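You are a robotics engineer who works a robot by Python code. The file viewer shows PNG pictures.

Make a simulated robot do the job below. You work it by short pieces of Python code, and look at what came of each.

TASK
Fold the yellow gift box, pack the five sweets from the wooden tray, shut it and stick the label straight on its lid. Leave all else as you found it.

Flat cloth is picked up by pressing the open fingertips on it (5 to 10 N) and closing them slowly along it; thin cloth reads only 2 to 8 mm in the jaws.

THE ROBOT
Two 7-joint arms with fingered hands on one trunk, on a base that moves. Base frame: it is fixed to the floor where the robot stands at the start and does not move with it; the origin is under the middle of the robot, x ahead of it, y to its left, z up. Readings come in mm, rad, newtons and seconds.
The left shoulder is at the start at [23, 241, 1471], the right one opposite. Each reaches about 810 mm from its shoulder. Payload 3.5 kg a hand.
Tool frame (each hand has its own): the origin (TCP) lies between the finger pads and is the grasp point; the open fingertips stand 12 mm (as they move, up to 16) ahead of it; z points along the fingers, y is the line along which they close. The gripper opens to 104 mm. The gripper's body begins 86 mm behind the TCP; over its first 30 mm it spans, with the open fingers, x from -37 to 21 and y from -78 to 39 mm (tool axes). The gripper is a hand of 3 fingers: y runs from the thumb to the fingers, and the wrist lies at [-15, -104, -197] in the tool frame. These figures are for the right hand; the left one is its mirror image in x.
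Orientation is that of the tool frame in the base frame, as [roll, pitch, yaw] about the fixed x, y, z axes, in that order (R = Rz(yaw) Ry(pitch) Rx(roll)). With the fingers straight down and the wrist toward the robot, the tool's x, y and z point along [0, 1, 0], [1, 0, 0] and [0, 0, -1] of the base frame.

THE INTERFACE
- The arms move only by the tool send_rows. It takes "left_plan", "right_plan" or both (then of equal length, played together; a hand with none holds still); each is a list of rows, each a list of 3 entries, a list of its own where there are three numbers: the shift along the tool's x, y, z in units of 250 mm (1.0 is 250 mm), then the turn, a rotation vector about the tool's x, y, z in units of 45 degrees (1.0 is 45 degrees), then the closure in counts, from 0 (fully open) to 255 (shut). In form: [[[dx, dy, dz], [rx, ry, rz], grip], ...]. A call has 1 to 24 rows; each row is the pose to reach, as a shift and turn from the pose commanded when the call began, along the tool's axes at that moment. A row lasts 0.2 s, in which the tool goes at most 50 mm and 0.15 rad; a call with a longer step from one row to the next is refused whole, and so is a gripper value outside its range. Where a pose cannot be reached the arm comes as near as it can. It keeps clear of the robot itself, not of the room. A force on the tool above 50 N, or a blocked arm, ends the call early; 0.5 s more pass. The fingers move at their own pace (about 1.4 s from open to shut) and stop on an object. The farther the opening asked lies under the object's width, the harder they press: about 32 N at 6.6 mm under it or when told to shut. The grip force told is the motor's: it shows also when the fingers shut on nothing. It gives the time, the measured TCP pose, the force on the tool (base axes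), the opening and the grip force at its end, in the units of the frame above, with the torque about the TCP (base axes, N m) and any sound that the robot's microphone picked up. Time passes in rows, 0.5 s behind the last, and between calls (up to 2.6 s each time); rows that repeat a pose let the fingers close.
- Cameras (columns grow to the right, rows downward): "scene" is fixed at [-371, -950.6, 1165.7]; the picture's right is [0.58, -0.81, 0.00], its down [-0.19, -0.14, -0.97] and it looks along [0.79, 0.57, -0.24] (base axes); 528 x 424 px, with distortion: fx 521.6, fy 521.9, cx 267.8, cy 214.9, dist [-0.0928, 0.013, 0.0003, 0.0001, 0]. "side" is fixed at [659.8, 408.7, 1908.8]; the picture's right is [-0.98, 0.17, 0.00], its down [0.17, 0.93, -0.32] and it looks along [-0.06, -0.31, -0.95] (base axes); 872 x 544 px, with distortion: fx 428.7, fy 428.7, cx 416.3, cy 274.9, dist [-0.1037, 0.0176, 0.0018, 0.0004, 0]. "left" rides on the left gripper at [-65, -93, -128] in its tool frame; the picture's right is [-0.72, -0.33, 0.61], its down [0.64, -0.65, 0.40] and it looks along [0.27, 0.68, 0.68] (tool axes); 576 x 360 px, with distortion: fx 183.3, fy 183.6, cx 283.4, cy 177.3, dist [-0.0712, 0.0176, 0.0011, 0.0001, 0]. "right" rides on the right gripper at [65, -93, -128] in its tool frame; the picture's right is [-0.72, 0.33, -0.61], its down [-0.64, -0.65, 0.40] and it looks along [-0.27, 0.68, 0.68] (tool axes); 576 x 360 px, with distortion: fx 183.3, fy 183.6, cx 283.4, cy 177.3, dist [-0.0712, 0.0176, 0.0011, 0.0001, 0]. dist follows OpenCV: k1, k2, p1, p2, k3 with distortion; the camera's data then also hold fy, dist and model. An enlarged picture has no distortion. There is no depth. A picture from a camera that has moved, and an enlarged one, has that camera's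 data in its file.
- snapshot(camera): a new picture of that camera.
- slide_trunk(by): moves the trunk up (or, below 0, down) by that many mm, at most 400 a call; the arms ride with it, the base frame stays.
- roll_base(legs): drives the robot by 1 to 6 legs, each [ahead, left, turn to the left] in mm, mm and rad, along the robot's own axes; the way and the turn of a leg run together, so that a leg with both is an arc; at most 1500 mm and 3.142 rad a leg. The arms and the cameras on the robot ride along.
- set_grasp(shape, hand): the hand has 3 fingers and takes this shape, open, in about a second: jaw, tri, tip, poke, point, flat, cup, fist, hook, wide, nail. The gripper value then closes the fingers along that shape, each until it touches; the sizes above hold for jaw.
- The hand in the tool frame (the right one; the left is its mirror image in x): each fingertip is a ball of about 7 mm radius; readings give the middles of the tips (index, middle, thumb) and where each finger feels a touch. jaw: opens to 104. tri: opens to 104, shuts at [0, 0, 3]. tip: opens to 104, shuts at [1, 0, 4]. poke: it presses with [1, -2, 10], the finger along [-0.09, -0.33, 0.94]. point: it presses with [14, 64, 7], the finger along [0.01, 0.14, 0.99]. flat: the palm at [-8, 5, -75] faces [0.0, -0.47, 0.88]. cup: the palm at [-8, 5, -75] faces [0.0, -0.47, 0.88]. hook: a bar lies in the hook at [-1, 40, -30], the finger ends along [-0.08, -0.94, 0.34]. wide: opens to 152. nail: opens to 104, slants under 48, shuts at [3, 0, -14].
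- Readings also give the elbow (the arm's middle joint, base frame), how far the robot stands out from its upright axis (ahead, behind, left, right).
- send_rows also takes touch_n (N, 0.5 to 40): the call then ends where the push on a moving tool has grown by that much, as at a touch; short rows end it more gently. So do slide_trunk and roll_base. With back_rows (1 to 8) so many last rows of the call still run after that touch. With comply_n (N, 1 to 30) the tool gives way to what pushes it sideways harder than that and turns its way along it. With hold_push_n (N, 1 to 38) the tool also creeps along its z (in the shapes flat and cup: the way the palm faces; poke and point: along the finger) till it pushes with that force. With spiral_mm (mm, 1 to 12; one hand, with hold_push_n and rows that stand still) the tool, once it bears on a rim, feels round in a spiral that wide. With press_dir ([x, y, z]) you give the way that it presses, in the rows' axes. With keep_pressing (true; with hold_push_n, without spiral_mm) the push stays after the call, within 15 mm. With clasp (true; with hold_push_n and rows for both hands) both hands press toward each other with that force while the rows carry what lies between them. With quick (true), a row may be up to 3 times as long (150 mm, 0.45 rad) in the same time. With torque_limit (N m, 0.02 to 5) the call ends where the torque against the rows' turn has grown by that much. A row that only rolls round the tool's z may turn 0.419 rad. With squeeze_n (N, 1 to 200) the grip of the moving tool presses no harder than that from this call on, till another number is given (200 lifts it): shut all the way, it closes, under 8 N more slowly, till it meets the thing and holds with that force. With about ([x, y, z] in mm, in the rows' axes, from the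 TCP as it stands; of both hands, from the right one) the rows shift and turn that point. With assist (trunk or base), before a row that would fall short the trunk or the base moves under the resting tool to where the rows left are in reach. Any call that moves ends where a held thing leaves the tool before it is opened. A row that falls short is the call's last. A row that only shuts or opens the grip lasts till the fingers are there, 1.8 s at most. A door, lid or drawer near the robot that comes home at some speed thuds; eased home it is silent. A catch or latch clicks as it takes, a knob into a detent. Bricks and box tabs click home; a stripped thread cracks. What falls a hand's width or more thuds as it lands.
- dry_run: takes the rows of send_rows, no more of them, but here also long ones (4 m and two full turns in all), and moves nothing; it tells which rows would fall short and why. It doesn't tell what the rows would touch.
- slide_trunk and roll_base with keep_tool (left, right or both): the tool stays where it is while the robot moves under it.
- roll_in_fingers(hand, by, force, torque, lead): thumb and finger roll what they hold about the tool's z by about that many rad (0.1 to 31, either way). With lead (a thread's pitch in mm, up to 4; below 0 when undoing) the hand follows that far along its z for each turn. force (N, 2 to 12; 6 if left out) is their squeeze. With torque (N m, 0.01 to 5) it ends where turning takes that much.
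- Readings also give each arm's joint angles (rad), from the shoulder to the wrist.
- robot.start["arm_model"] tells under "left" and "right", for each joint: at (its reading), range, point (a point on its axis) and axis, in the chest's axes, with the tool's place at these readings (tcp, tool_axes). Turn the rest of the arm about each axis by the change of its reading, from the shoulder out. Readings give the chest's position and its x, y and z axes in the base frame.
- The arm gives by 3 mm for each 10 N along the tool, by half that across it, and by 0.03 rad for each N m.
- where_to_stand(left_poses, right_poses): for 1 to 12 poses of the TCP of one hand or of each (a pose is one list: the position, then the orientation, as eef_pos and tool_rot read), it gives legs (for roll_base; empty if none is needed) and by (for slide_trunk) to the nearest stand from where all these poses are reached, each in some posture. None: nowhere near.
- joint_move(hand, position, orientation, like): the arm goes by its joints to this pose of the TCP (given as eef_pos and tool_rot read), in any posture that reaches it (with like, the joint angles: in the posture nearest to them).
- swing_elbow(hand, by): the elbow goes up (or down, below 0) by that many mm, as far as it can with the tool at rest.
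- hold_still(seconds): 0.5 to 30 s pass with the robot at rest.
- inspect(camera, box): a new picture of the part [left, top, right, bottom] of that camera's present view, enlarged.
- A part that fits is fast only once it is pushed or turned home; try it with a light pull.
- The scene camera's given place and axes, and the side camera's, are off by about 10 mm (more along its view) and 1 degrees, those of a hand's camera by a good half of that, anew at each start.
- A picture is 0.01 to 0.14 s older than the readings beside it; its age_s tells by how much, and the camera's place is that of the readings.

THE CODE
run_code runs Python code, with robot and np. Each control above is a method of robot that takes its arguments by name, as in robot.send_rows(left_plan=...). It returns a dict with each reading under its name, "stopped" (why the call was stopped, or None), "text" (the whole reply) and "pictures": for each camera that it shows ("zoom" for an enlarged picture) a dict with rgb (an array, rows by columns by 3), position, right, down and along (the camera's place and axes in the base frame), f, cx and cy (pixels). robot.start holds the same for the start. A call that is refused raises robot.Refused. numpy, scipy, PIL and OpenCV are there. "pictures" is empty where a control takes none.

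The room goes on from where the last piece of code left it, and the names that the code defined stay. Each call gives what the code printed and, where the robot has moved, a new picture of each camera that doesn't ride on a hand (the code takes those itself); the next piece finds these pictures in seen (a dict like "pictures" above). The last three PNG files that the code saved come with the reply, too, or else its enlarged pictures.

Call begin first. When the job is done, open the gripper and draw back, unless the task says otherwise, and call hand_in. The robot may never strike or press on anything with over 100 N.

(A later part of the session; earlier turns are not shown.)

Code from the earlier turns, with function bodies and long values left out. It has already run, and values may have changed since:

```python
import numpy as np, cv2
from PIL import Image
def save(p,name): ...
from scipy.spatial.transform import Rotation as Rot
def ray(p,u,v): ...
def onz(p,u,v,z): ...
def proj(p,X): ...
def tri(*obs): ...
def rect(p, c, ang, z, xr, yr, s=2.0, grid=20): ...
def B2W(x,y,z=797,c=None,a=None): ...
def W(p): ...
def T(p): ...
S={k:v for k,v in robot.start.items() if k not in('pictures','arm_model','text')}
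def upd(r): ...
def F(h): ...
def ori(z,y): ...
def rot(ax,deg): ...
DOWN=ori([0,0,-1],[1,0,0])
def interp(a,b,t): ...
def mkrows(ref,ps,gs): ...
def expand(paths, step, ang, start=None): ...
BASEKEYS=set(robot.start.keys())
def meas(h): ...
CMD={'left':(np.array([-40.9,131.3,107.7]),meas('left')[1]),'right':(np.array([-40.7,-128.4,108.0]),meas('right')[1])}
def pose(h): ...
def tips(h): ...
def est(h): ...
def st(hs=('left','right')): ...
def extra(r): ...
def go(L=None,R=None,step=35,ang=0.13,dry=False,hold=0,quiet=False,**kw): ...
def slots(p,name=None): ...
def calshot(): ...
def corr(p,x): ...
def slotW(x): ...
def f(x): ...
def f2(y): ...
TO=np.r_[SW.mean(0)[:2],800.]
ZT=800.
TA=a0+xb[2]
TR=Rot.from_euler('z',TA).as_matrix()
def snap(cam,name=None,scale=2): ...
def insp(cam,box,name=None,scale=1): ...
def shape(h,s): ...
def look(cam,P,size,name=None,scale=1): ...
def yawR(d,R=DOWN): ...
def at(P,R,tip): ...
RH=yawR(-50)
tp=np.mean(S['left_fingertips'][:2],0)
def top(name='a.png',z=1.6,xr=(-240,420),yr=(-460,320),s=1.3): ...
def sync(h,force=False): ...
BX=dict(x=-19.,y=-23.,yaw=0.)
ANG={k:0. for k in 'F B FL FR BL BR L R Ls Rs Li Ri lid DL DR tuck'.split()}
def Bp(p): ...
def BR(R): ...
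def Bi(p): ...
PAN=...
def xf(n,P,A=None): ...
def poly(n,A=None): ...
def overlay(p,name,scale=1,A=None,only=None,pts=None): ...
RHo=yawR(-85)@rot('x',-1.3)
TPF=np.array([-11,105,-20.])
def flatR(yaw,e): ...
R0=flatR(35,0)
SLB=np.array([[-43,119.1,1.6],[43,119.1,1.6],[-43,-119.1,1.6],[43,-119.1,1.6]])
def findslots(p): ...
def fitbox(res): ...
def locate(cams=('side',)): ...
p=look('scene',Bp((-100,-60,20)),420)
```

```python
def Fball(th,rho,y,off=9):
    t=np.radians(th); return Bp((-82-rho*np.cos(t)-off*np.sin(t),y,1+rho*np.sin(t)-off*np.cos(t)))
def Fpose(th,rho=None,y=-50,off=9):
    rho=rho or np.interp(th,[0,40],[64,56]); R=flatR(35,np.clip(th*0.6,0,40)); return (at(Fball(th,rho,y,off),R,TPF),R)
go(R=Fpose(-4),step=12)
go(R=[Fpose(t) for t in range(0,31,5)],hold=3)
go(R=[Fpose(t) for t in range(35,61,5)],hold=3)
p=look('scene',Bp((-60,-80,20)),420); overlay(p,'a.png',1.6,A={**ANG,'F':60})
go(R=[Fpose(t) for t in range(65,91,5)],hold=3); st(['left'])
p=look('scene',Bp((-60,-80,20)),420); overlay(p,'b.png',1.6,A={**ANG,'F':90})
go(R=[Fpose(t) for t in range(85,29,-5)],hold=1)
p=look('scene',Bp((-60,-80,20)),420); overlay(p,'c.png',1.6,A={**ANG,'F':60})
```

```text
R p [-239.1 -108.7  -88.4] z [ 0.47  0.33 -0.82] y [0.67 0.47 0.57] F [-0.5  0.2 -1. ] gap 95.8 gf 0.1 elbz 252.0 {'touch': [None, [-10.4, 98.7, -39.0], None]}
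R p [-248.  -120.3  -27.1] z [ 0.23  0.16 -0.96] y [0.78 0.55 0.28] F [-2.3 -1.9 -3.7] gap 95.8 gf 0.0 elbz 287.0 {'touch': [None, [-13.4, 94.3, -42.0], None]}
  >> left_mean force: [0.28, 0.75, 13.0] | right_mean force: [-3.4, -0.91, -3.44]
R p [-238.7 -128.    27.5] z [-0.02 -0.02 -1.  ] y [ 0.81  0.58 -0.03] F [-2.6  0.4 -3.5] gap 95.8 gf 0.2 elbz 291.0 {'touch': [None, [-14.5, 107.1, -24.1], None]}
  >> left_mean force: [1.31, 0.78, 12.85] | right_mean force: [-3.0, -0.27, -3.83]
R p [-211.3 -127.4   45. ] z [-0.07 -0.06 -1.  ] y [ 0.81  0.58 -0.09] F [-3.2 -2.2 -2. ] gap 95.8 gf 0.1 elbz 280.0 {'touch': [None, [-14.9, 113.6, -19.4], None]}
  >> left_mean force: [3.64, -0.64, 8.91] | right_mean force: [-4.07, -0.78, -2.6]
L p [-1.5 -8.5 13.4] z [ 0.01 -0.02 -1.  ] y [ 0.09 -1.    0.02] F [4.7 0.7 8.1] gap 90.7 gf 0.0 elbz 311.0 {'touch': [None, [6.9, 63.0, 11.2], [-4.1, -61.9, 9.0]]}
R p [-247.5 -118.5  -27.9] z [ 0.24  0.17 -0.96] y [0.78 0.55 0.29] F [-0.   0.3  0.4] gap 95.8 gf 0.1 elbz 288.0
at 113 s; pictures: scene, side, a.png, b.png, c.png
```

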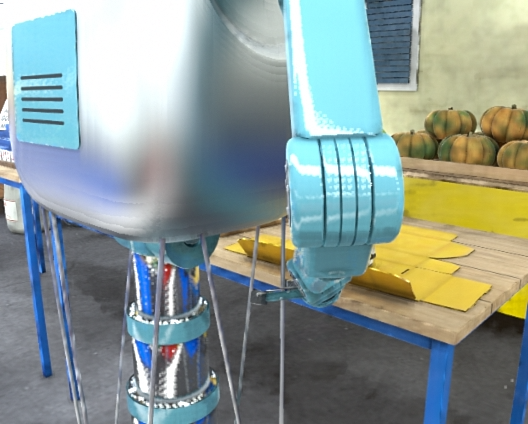

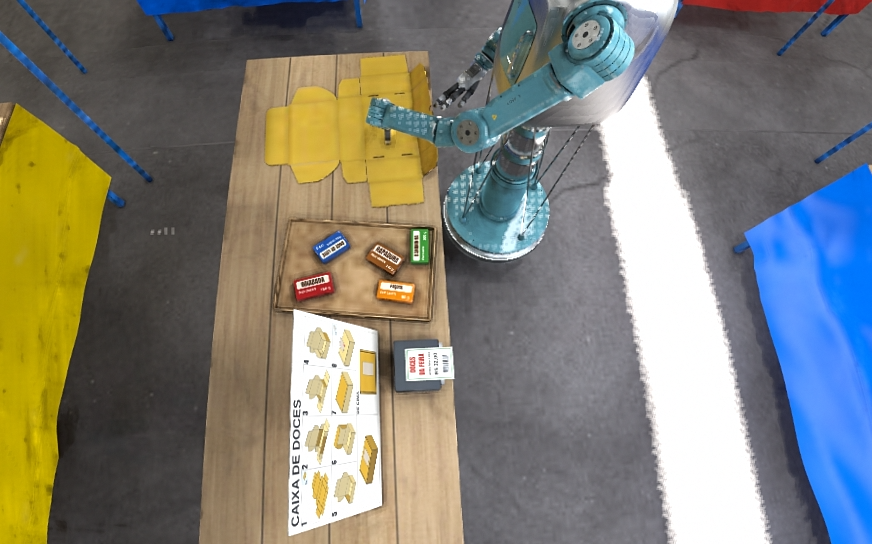

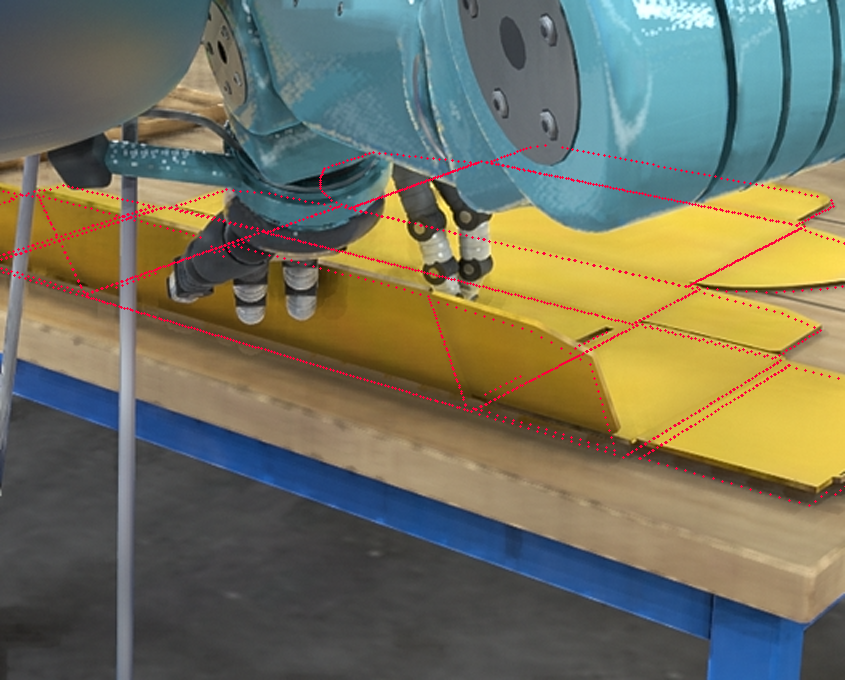

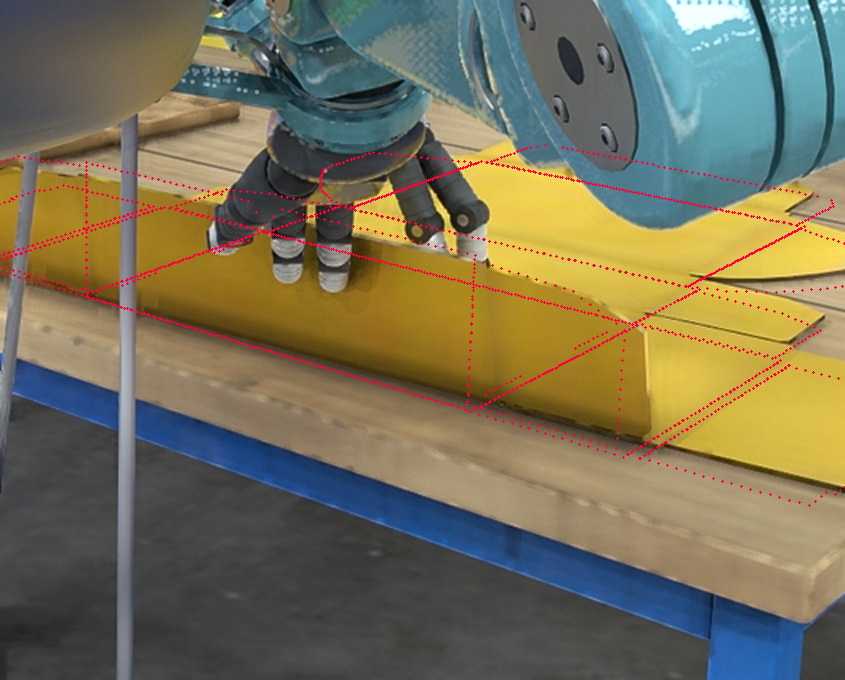

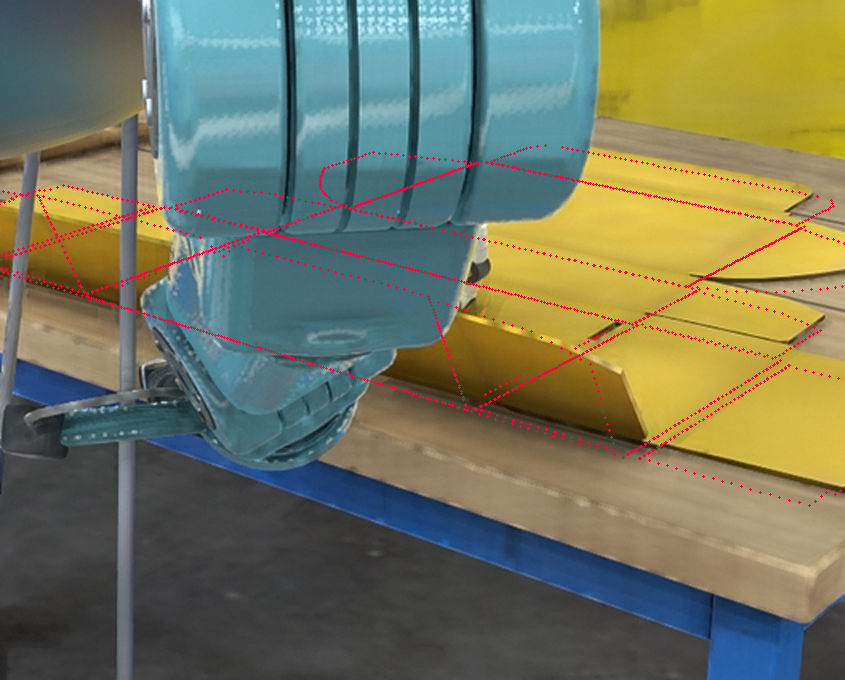

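```python
def edgepts(names,A):
    Ps=[];Ds=[]
    for n in names:
        P=poly(n,A)
        for a,b in zip(P[:-1],P[1:]):
            l=np.linalg.norm(a-b); k=max(1,int(l/3))
            for t in (np.arange(k)+.5)/k: Ps.append(a+(b-a)*t); Ds.append((b-a)/l)
    return TO+np.array(Ps)@TR.T,np.array(Ds)@TR.T
def grad(p):
    if 'gx' not in p:
        im=cv2.GaussianBlur(cv2.cvtColor(p['rgb'],cv2.COLOR_RGB2LAB).astype(np.float32),(0,0),1.2)
        p['gx']=cv2.Sobel(im,cv2.CV_32F,1,0)/8; p['gy']=cv2.Sobel(im,cv2.CV_32F,0,1)/8
    return p['gx'],p['gy']
def escore(p,names,A):
    P,D=edgepts(names,A); c=P-p['position']; ok=(c@p['along'])>0.45*np.linalg.norm(c,axis=1)
    if not ok.any(): return 0
    u=proj(p,P[ok]); t=proj(p,P[ok]+D[ok])-u; t/=np.linalg.norm(t,axis=1)[:,None]+1e-9
    gx,gy=grad(p); mx=u[:,0].astype(np.float32)[None]; my=u[:,1].astype(np.float32)[None]
    a=cv2.remap(gx,mx,my,cv2.INTER_LINEAR)[0]; b=cv2.remap(gy,mx,my,cv2.INTER_LINEAR)[0]
    gn=np.linalg.norm(-a*t[:,1:2]+b*t[:,0:1],axis=1); gt=np.linalg.norm(a*t[:,0:1]+b*t[:,1:2],axis=1)
    return np.clip(gn-2*gt,0,6).sum()/len(P)
def fitang(n,pics,lo=-10,hi=170,names=None,set_=True):
    names=names or [n]; ths=np.arange(lo,hi,1.0)
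    sc=np.array([[escore(p,names,{**ANG,n:t}) for p in pics] for t in ths]); s=sc.sum(1); i=s.argmax()
    m=np.abs(ths-ths[i])>5
    print(n,'=',ths[i],'score',s[i].round(2),'next',(ths[m][s[m].argmax()],s[m].max().round(2)) if m.any() else '','per pic',ths[sc.argmax(0)])
    if set_: ANG[n]=float(ths[i])
    return ths[i]
def views(P=(0,0,40),size=620):
    return [look('side',Bp(P),size*1.4),look('scene',Bp(P),size)]
locate()
V=views(); fitang('F',V,names=['F','FL','FR'])
overlay(V[0],'a.png',1.4); overlay(V[1],'b.png',2)
```

```text
box {'x': -15.7, 'y': -24.7, 'yaw': 3.6} 4 res 0.2
F = 50.0 score 5.39 next (np.float64(98.0), np.float64(4.32)) per pic [98. 21.]
at 118 s; pictures: a.png, b.png
```

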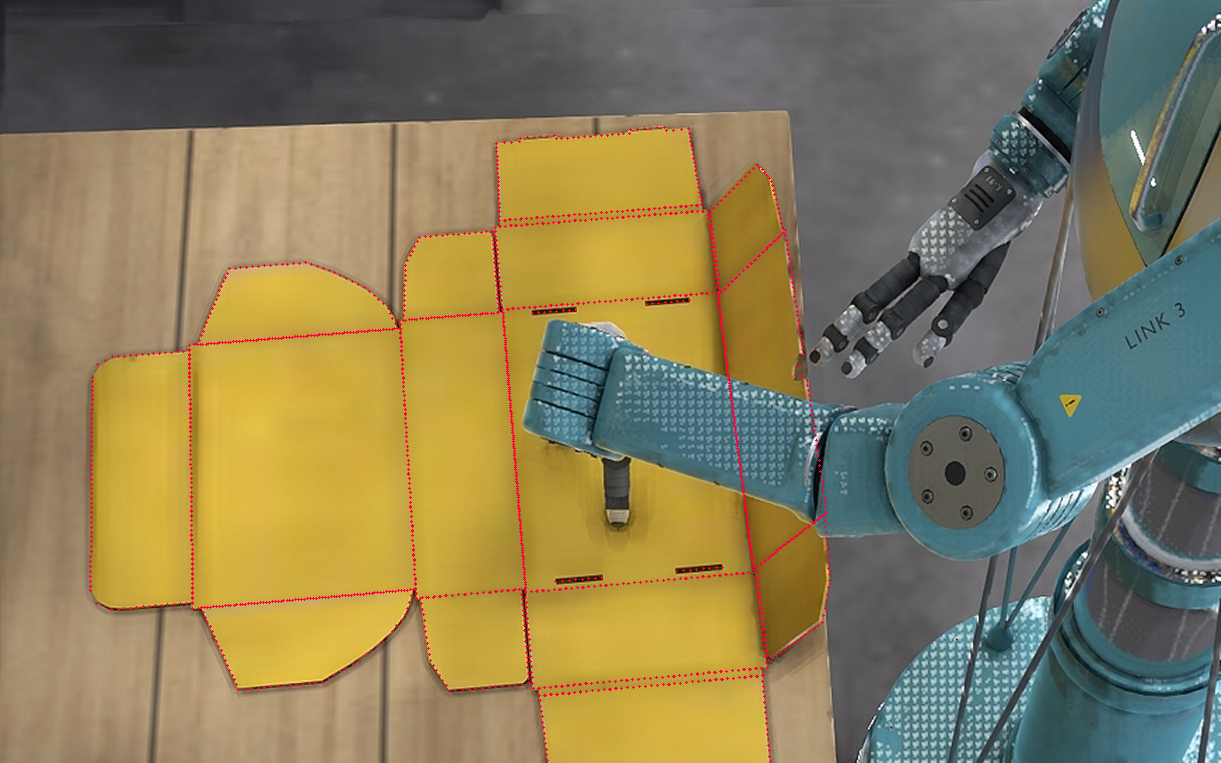

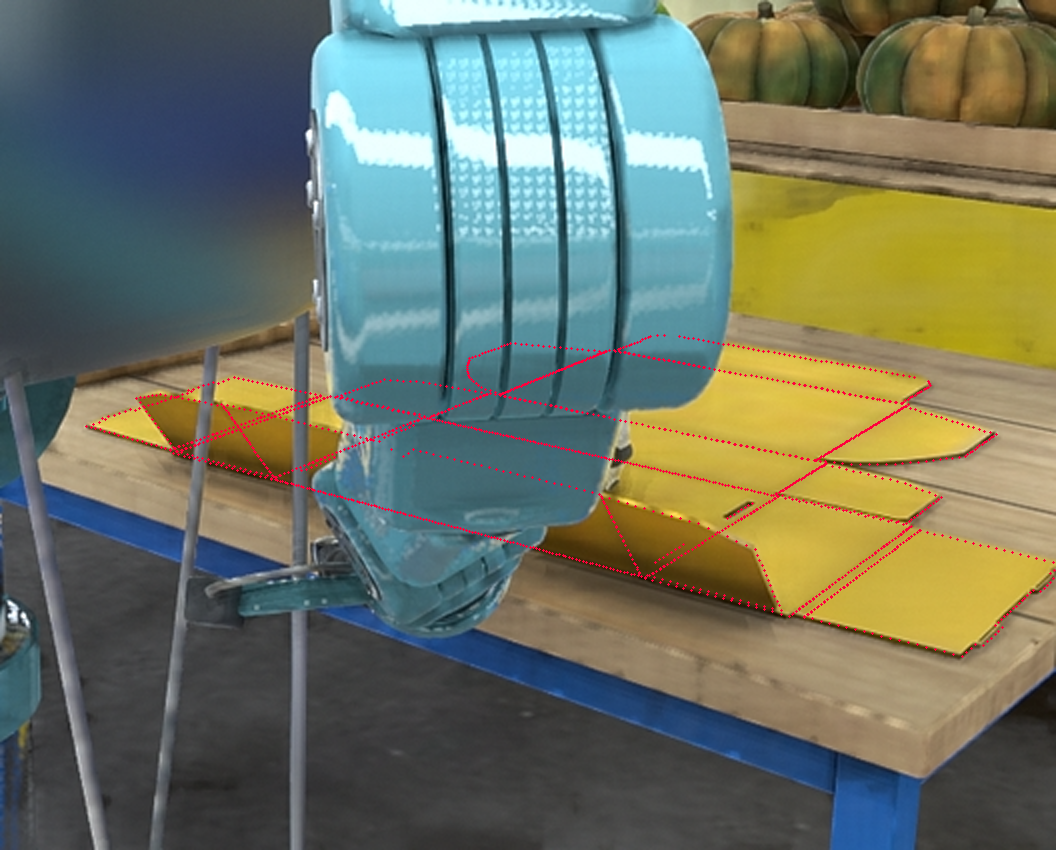

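```python
go(L=(pose('left')[0]+[0,0,-5],None),hold=2)
def Fpose(th,rho=58,y=5,off=9):
    R=BR(flatR(35,np.clip(th*0.5,0,55))); return (at(Fball(th,rho,y,off),R,TPF),R)
go(R=[Fpose(35,y=-30),Fpose(40)],step=20)
for a,b in[(45,66),(70,86),(90,106),(110,121)]:
    go(R=[Fpose(t) for t in range(a,b,5)],hold=3)
V=views(); locate(); fitang('F',V,lo=90,hi=140,names=['F','FL','FR']); overlay(V[1],'a.png',2)
go(R=[Fpose(t) for t in range(115,64,-10)],hold=1)
V=views(); locate(); fitang('F',V,lo=60,hi=120,names=['F','FL','FR']); overlay(V[1],'b.png',2)
```

```text
L p [-2.2 -8.9 11.7] z [ 0.01 -0.03 -1.  ] y [ 0.09 -1.    0.03] F [-1.3  2.7 19.1] gap 89.8 gf 0.0 elbz 308.0 {'touch': [None, [8.2, 60.5, 10.8], [-5.3, -63.4, 8.4]]}
  >> left_mean force: [-0.43, 3.34, 18.73] | right_mean force: [-0.13, -0.23, -0.08]
R p [-229.5  -81.4  -16.2] z [ 0.21  0.16 -0.97] y [0.75 0.6  0.26] F [0.  1.4 0.1] gap 95.8 gf 0.0 elbz 275.0 
R p [-217.9  -84.6   25.7] z [ 0.04  0.02 -1.  ] y [0.78 0.62 0.04] F [-1.4  0.4 -2. ] gap 95.8 gf 0.1 elbz 273.0 {'touch': [None, [-15.0, 108.8, -23.4], None]}
  >> left_mean force: [-1.43, 2.91, 18.7] | right_mean force: [-1.72, 0.14, -1.44]
R p [-201.5  -83.4   52.1] z [-0.11 -0.08 -0.99] y [ 0.77  0.62 -0.13] F [-2.7 -0.1 -0.3] gap 95.8 gf 0.1 elbz 268.0 {'touch': [None, [-15.5, 114.2, -18.2], None]}
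  >> left_mean force: [-1.15, 1.3, 17.85] | right_mean force: [-3.63, -0.39, -1.41]
R p [-183.8  -82.4   74.3] z [-0.23 -0.19 -0.95] y [ 0.74  0.6  -0.3 ] F [-4.9 -0.1 -0.6] gap 95.8 gf 0.1 elbz 261.0 {'touch': [None, [-14.6, 115.1, -19.1], None]}
  >> left_mean force: [-1.38, 1.74, 18.48] | right_mean force: [-4.12, -0.12, -0.48]
R p [-167.8  -80.2   73.7] z [-0.26 -0.21 -0.94] y [ 0.73  0.6  -0.34] F [-3.4 -0.4  0.3] gap 95.8 gf 0.0 elbz 264.0 {'touch': [None, [-15.3, 113.4, -18.8], None]}
  >> left_mean force: [-1.36, 1.22, 17.91] | right_mean force: [-4.22, 0.28, 0.6]
box {'x': -15.5, 'y': -24.6, 'yaw': 3.6} 2 res 0.0
F = 96.0 score 6.76 next (np.float64(122.0), np.float64(6.68)) per pic [ 96. 119.]
R p [-215.7  -82.6   26.8] z [ 0.04  0.03 -1.  ] y [0.78 0.62 0.05] F [-0.   0.2 -0.4] gap 95.8 gf 0.1 elbz 272.0 
box {'x': -15.7, 'y': -24.7, 'yaw': 3.5} 4 res 0.4
F = 96.0 score 7.32 next (np.float64(90.0), np.float64(6.98)) per pic [97. 91.]
at 141 s; pictures: scene, side, a.png, b.png
```

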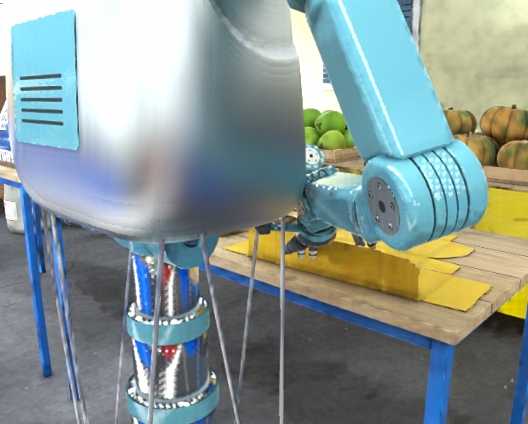

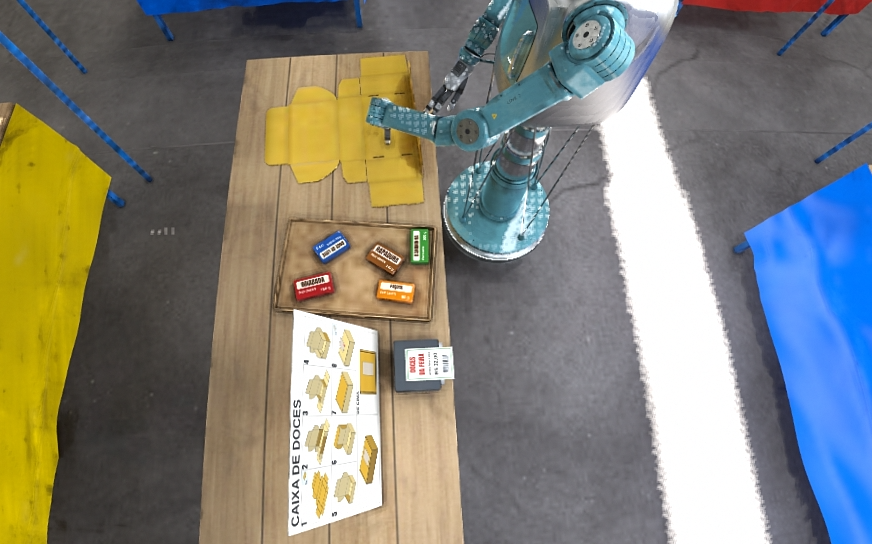

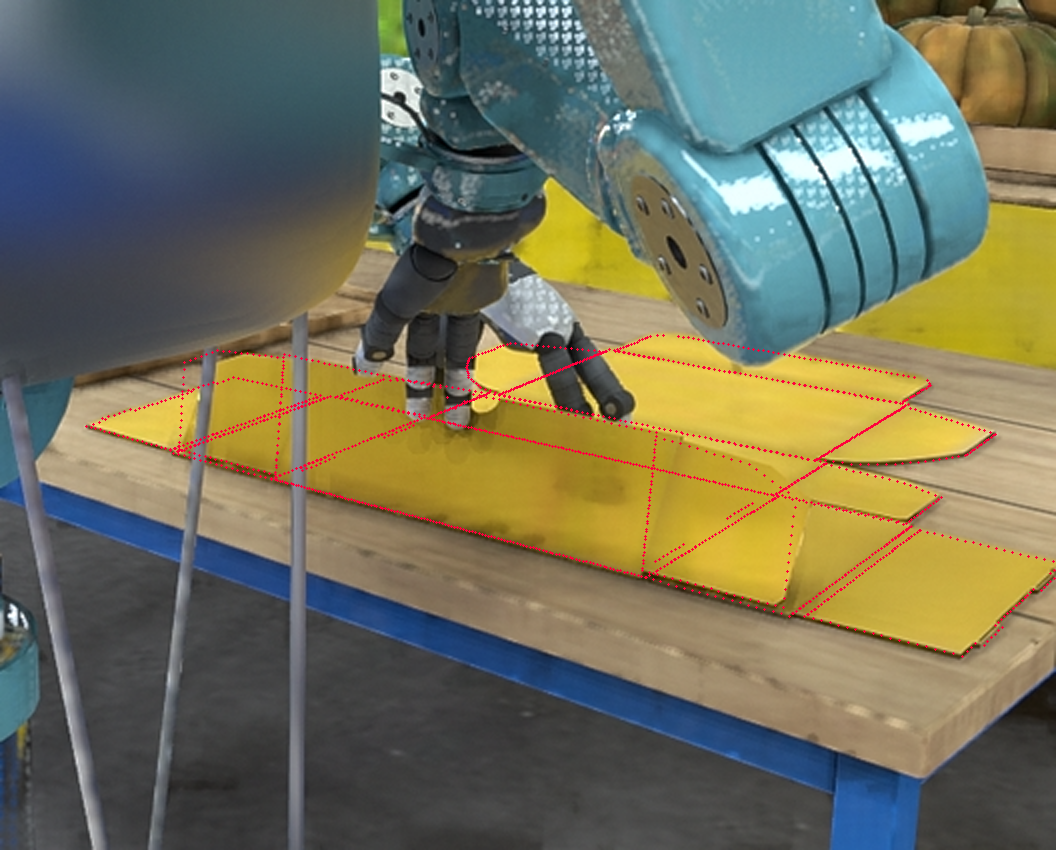

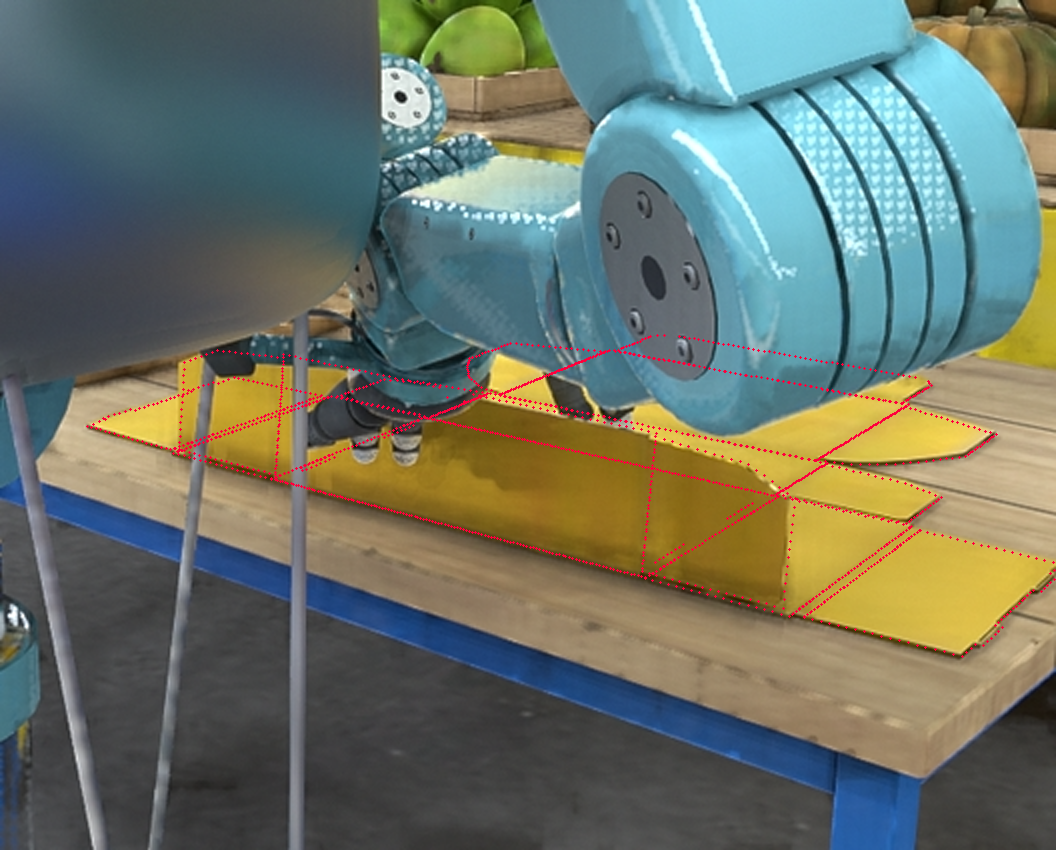

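```python
ANG['F']=91
go(R=[((-260,-130,120),flatR(30,35)),((-100,-300,150),DOWN)],quiet=True)
shape('right','nail')
RN=BR(rot('y',3)@DOWN); print(RN[:,1])
NI=np.array([1.5,27,-14.])
go(R=(at(Bp((97,-262,30)),RN,NI),RN,150),hold=4); print(S['right_fingertips'])
go(R=(at(Bp((97,-262,3)),RN,NI),RN),step=4,touch_n=3); print([Bi(t) for t in tips('right')])
look('right',Bp((70,-262,5)),130,'a.png',1.4)
look('scene',Bp((70,-262,20)),170,'b.png',2)
p=look('side',Bp((-40,0,20)),600); overlay(p,'c.png',1.4)
```

```text
resync right [-152.5  176.7  -43.1] 0.555
  >> right hand out of reach, approached as far as the arm can: row 4 (row 4: the arm would meet the robot's body; short by 17.0 mm and 0.017 rad)
[ 1.   0.1 -0.1]
R p [  69.5 -284.6   16.1] z [-0.05 -0.   -1.  ] y [ 1.    0.06 -0.05] F [-0.3 -0.   0.5] gap 43.2 gf 0.0 elbz 299.0 
  >> left_mean force: [-1.95, 1.4, 18.86] | right_mean force: [0.4, -0.14, -0.19]
[[0.9, 29.0, -15.0], [-8.9, -5.1, -47.1], [1.4, -28.2, -14.7]]
R p [  69.8 -285.6   -4.6] z [-0.05 -0.   -1.  ] y [ 1.    0.06 -0.05] F [0.9 0.7 2.4] gap 43.4 gf 0.1 elbz 298.0 {'touch': [[4.9, 25.0, -5.9], None, None]}
STOPPED stopped in row 7 (right hand): the force on the tool changed by as much as was asked; the commanded pose now lies on the row's line, as far along as the tool got
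  >> stopped in row 7 (right hand): the force on the tool changed by as much as was asked; the commanded pose now lies on the row's line, as far along as the tool got
[array([  98.9, -264.8,    8.9]), array([  66.4, -274.4,   42.7]), array([  40.6, -264.3,   12.4])]
at 156 s; pictures: scene, side, a.png, b.png, c.png
```

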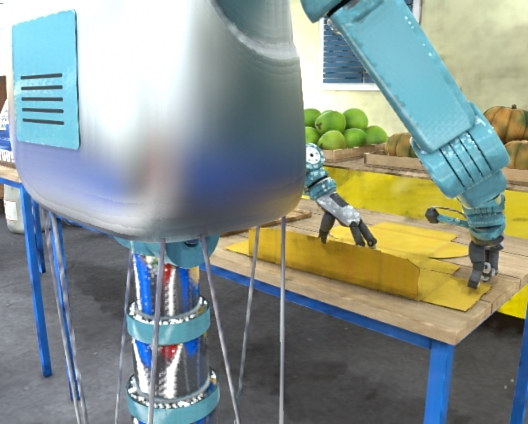

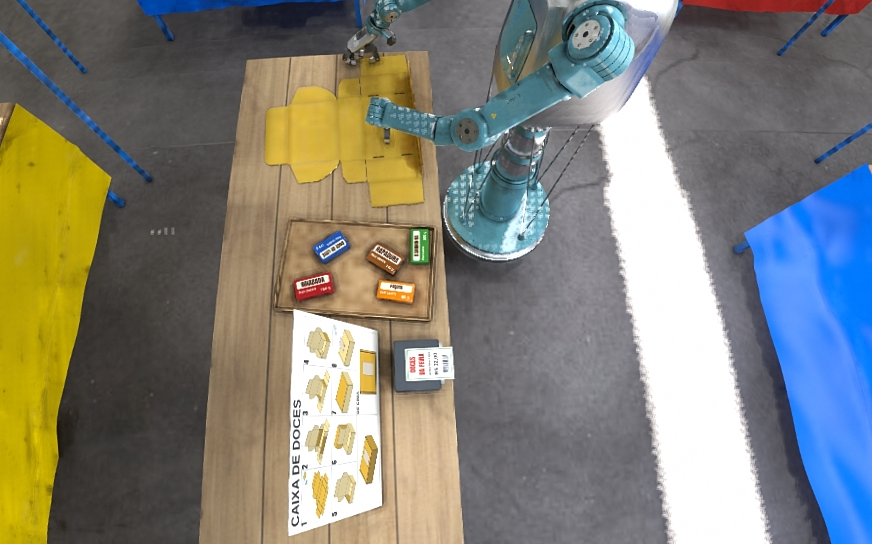

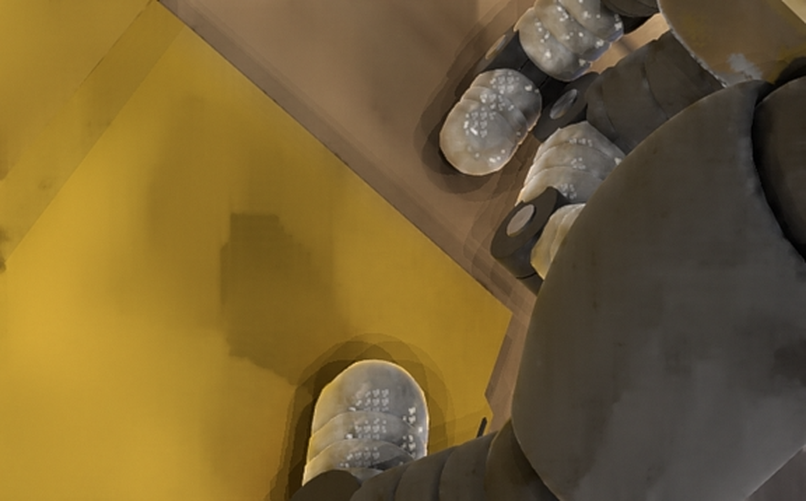

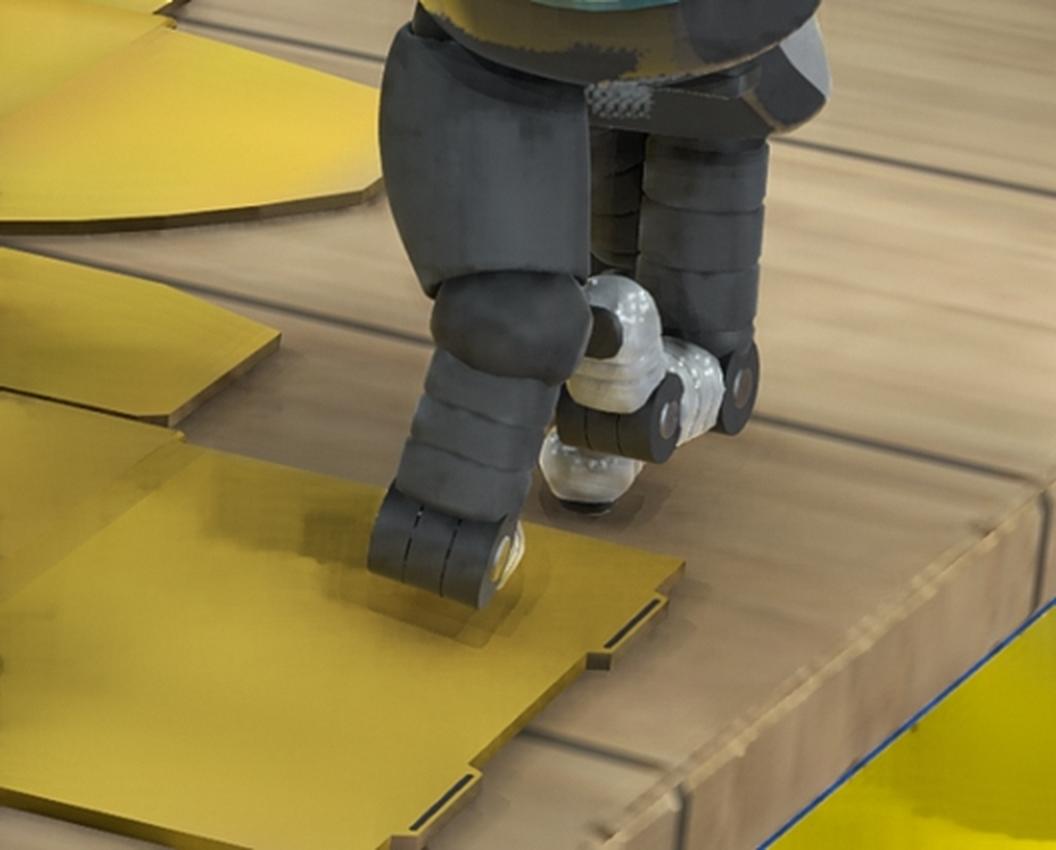

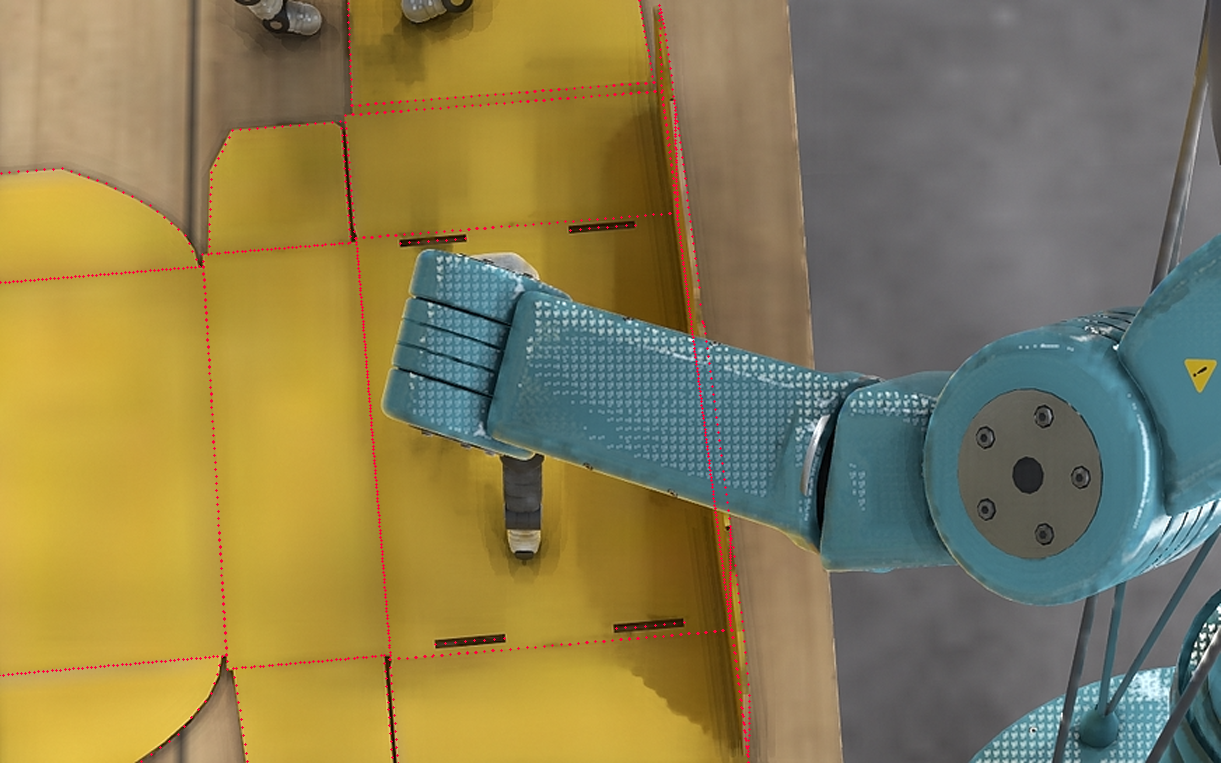

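```python
class Halt(Exception): pass
_go=go
def go(*a,soft=False,**kw):
    r=_go(*a,**kw)
    if not kw.get('dry') and not soft:
        if 'out of reach' in r['text'] or (r['stopped'] and 'touch_n' not in kw and 'torque_limit' not in kw): raise Halt('halted')
    return r
def extra(r):
    ex=[l for l in r['text'].split('\n') if l.split(':')[0] not in BASEKEYS and 'touch' not in l.split(':')[0][:14] and 'joints allow' not in l and not l.startswith('stopped in row') and 'mean force' not in l]
    if ex: print('  >>',' | '.join(ex))
def F(h): return TR.T@np.array(S.get(h+'_mean force') or S[h+'_contact_force'])
def upd(r):
    for k in list(S):
        if 'touch' in k or 'sound' in k or 'mean force' in k: S.pop(k)
    for k,v in r.items():
        if k not in('pictures',): S[k]=v
    return r
p=pose('right')[0]
for d in (10,14,17,20,23):
    go(R=(p+rot('z',BX['yaw'])@[-d,0,-0.5],RN),step=3,hold=3); print('  ',Bi(tips('right')[0]))
    if abs(F('right')[0])>5: break
look('right',Bp((70,-262,5)),130,'a.png',1.4)
look('scene',Bp((70,-262,20)),170,'b.png',2)
```

```text
R p [  57.6 -285.7   -4.6] z [-0.05 -0.   -1.  ] y [ 1.    0.06 -0.05] F [1.5 0.1 3.6] gap 43.2 gf 0.1 elbz 295.0 {'touch': [[4.8, 25.0, -6.1], None, [-2.1, -24.1, -6.4]]}
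   [  86.7 -264.2    9. ]
R p [  54.  -286.8   -4.7] z [-0.05 -0.   -1.  ] y [ 1.    0.06 -0.05] F [1.6 0.2 4.1] gap 43.1 gf 0.1 elbz 292.0 {'touch': [[5.0, 25.0, -6.0], None, [-2.7, -25.1, -6.8]]}
   [  81.6 -265.     7.7]
R p [  52.3 -286.1   -6. ] z [-0.05 -0.   -1.  ] y [ 1.    0.06 -0.05] F [ 1.8 -1.   5. ] gap 42.5 gf 0.0 elbz 289.0 {'touch': [[3.5, 25.4, -5.7], None, [-1.9, -24.3, -6.3]]}
   [  81.5 -264.6    5.8]
R p [  50.5 -286.7   -4.6] z [-0.05 -0.   -1.  ] y [ 1.    0.06 -0.05] F [1.3 0.2 3.5] gap 43.5 gf 0.1 elbz 294.0 {'touch': [[3.8, 25.0, -6.0], None, [-1.8, -22.1, -7.2]]}
   [  79.5 -264.4    7.6]
R p [  46.3 -286.8   -3.9] z [-0.05 -0.   -1.  ] y [ 1.    0.06 -0.05] F [2.  0.4 3.7] gap 43.0 gf 0.0 elbz 292.0 {'touch': [[2.0, 24.7, -8.1], None, [-1.6, -24.1, -6.7]]}
   [  75.4 -264.3    8.2]
at 168 s; pictures: scene, side, a.png, b.png
```

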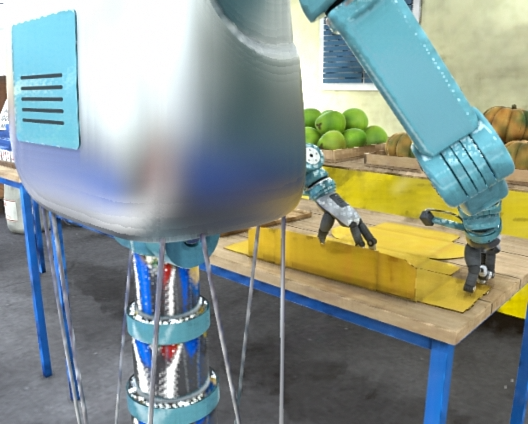

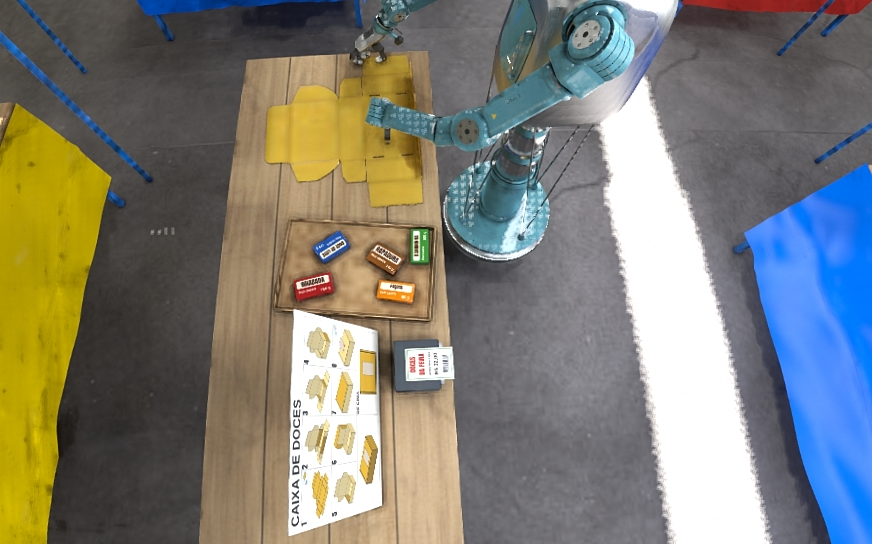

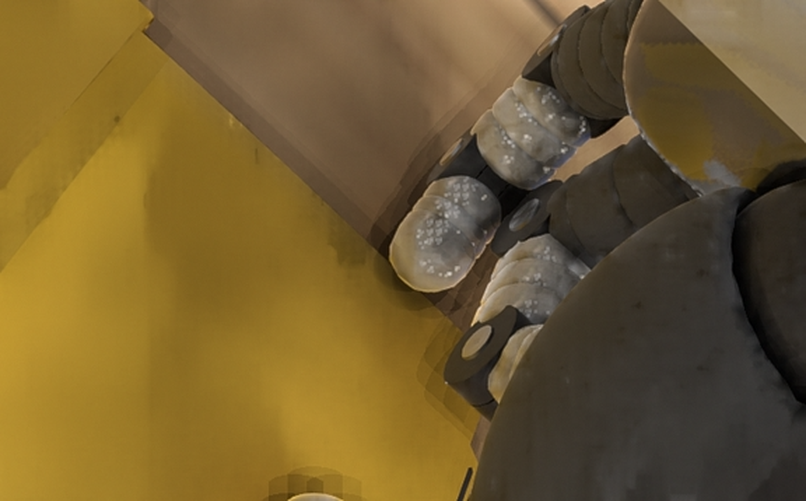

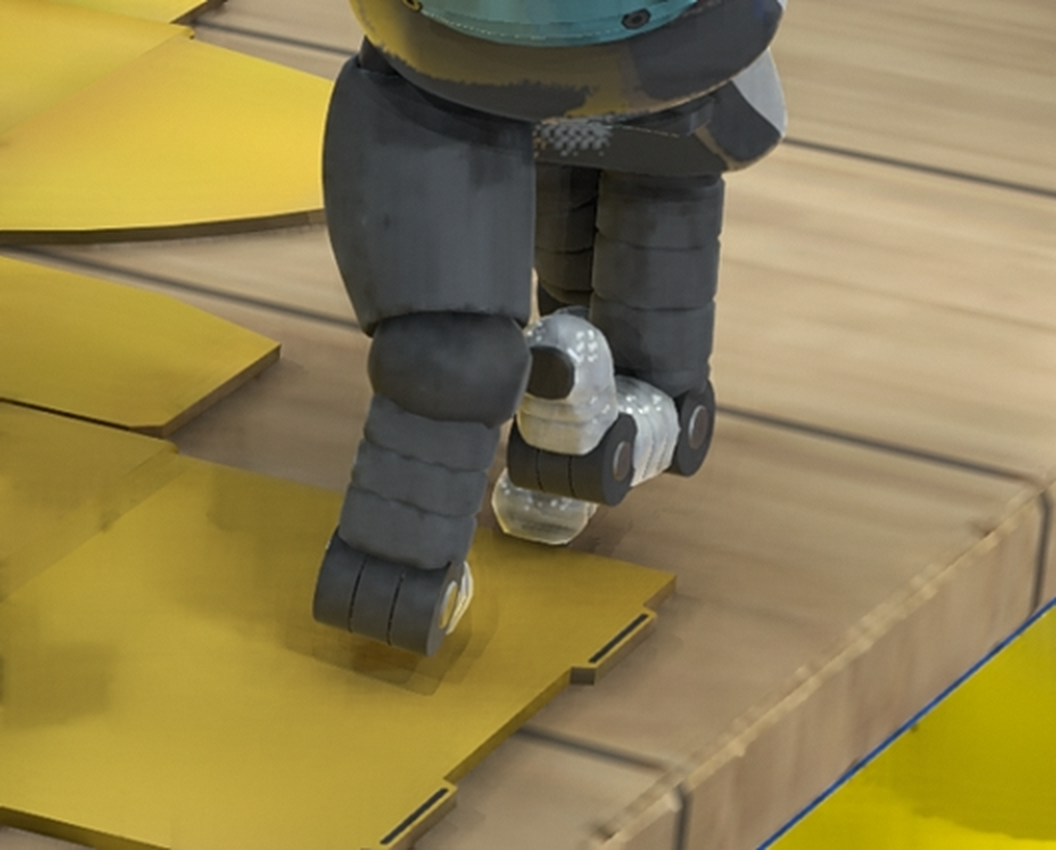

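```python
go(R=[(pose('right')[0]+[6,0,10],None),(pose('right')[0]+[0,-20,140],DOWN)],quiet=True)
go(L=(pose('left')[0]+[0,0,25],None),quiet=True)
go(L=[((-10,10,120),None),((-60,120,150),DOWN)],quiet=True)
shape('right','flat')
def resync_all():
    for h in CMD: CMD[h]=est(h)
def roll(legs,**kw):
    r=upd(robot.roll_base(legs=legs,**kw)); resync_all(); extra(r); print('chest',T(S['chest position']),S['robot x, y, heading'],r['stopped']); return r
def trunk(by,**kw):
    r=upd(robot.slide_trunk(by=by,**kw)); resync_all(); extra(r); print('chest',T(S['chest position']),r['stopped']); return r
roll([[0,-150,0]])
locate(); V=views(); fitang('F',V,lo=80,hi=100,names=['F','FL','FR']); overlay(V[0],'a.png',1.4); st()
```

```text
resync left [ 1.2 -0.9  9.2] 0.012
chest [-443.3 -157.4  536.4] [122.9, -537.7, -0.132] None
box {'x': -18.1, 'y': -24.3, 'yaw': 2.5} 4 res 0.4
F = 96.0 score 5.96 next (np.float64(90.0), np.float64(4.43)) per pic [96. 91.]
L p [-59.  -29.8 149.5] z [-0. -0. -1.] y [ 1. -0. -0.] F [0.  0.7 0.2] gap 101.3 gf 0.1 elbz 258.0 
R p [  43.7 -458.8  134.9] z [-0. -0. -1.] y [ 1. -0. -0.] F [ 0.4  0.  -0.3] gap 0.0 gf 0.1 elbz 319.0
at 179 s; pictures: scene, side, a.png
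```

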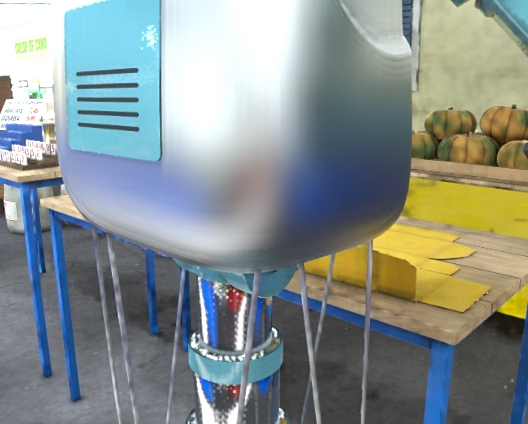

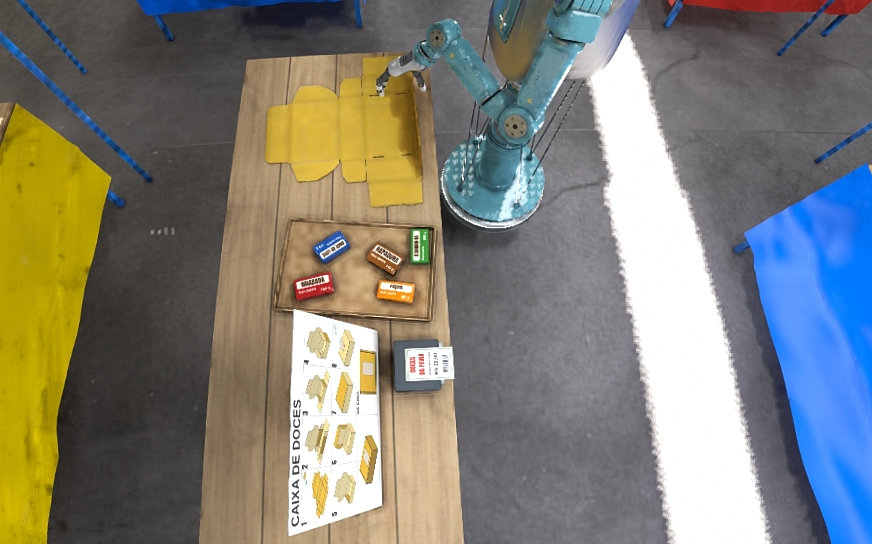

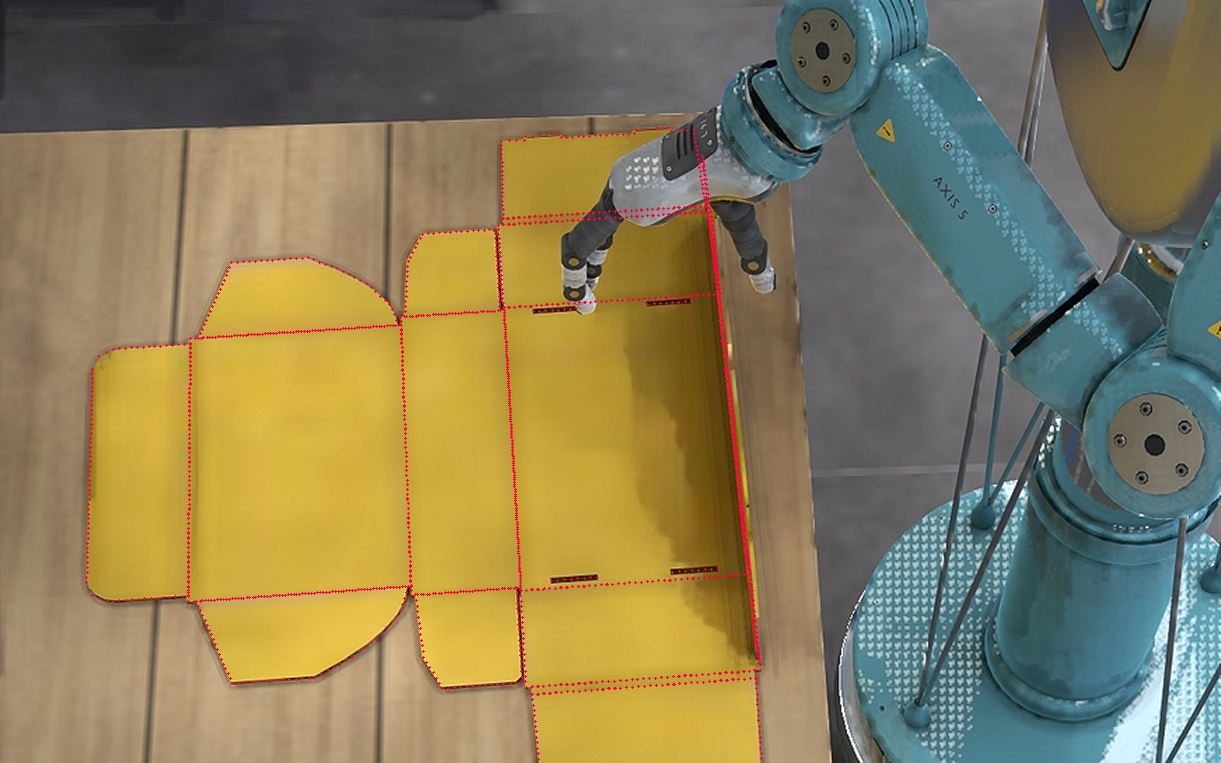

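```python
ANG['F']=91
go(R=((-150,-520,200),DOWN),quiet=True)
def carry(h,new,n=None,lift=0,**kw):
    # move the held box to a new (x,y,yaw) on the table
    old=dict(BX); p,R=pose(h); pb=Bi(p); Rb=rot('z',-BX['yaw'])@R; path=[]
    n=n or int(max(2,abs(new[2]-old['yaw'])/6))
    for t in np.linspace(0,1,n+1)[1:]:
        c=np.array([old['x']+(new[0]-old['x'])*t,old['y']+(new[1]-old['y'])*t,lift]); Rz=rot('z',old['yaw']+(new[2]-old['yaw'])*t)
        path.append((c+Rz@pb,Rz@Rb))
    r=go(**{h[0].upper():path},**kw)
    if not kw.get('dry'): BX.update(x=float(new[0]),y=float(new[1]),yaw=float(new[2]))
    return r
go(L=[(Bp((-82.5,35,120)),BR(DOWN)),(Bp((-82.5,35,50)),BR(DOWN))],quiet=True)
go(L=[(None,None,200),(None,None,255)],squeeze_n=15,hold=3); print(S['left_fingertips'])
carry('left',(0,-80,-15),step=15); locate()
carry('left',(20,-165,-90),dry=True)
p=look('side',Bp((0,0,20)),900); overlay(p,'a.png',1.4)
```

```text
L p [-102.8    4.8   49.1] z [ 0.  0. -1.] y [1.   0.04 0.  ] F [0.1 0.1 0. ] gap 0.1 gf 15.4 elbz 256.0 {'touch': [[-6.8, 0.0, 5.0], [10.5, -0.4, 3.8], [-0.5, -2.8, 2.6]]}
[[-7.2, 4.0, 4.6], [10.6, 4.7, 4.0], [-1.4, -8.5, 2.6]]
L p [-72.5 -25.1  49.2] z [ 0. -0. -1.] y [ 0.97 -0.25  0.  ] F [0.4 0.7 0.6] gap 0.1 gf 15.3 elbz 263.0 {'touch': [[-8.3, 0.9, 4.8], [8.8, -2.8, 3.5], [-0.5, -2.7, 3.4]]}
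no slots seen
DRY every row is in reach
left fingertips at the last pose, as now bent (base frame): [[635.0, -530.0, 844.0], [654.0, -530.0, 846.0], [642.0, -518.0, 846.0]]
at 187 s; pictures: scene, side, a.png
```

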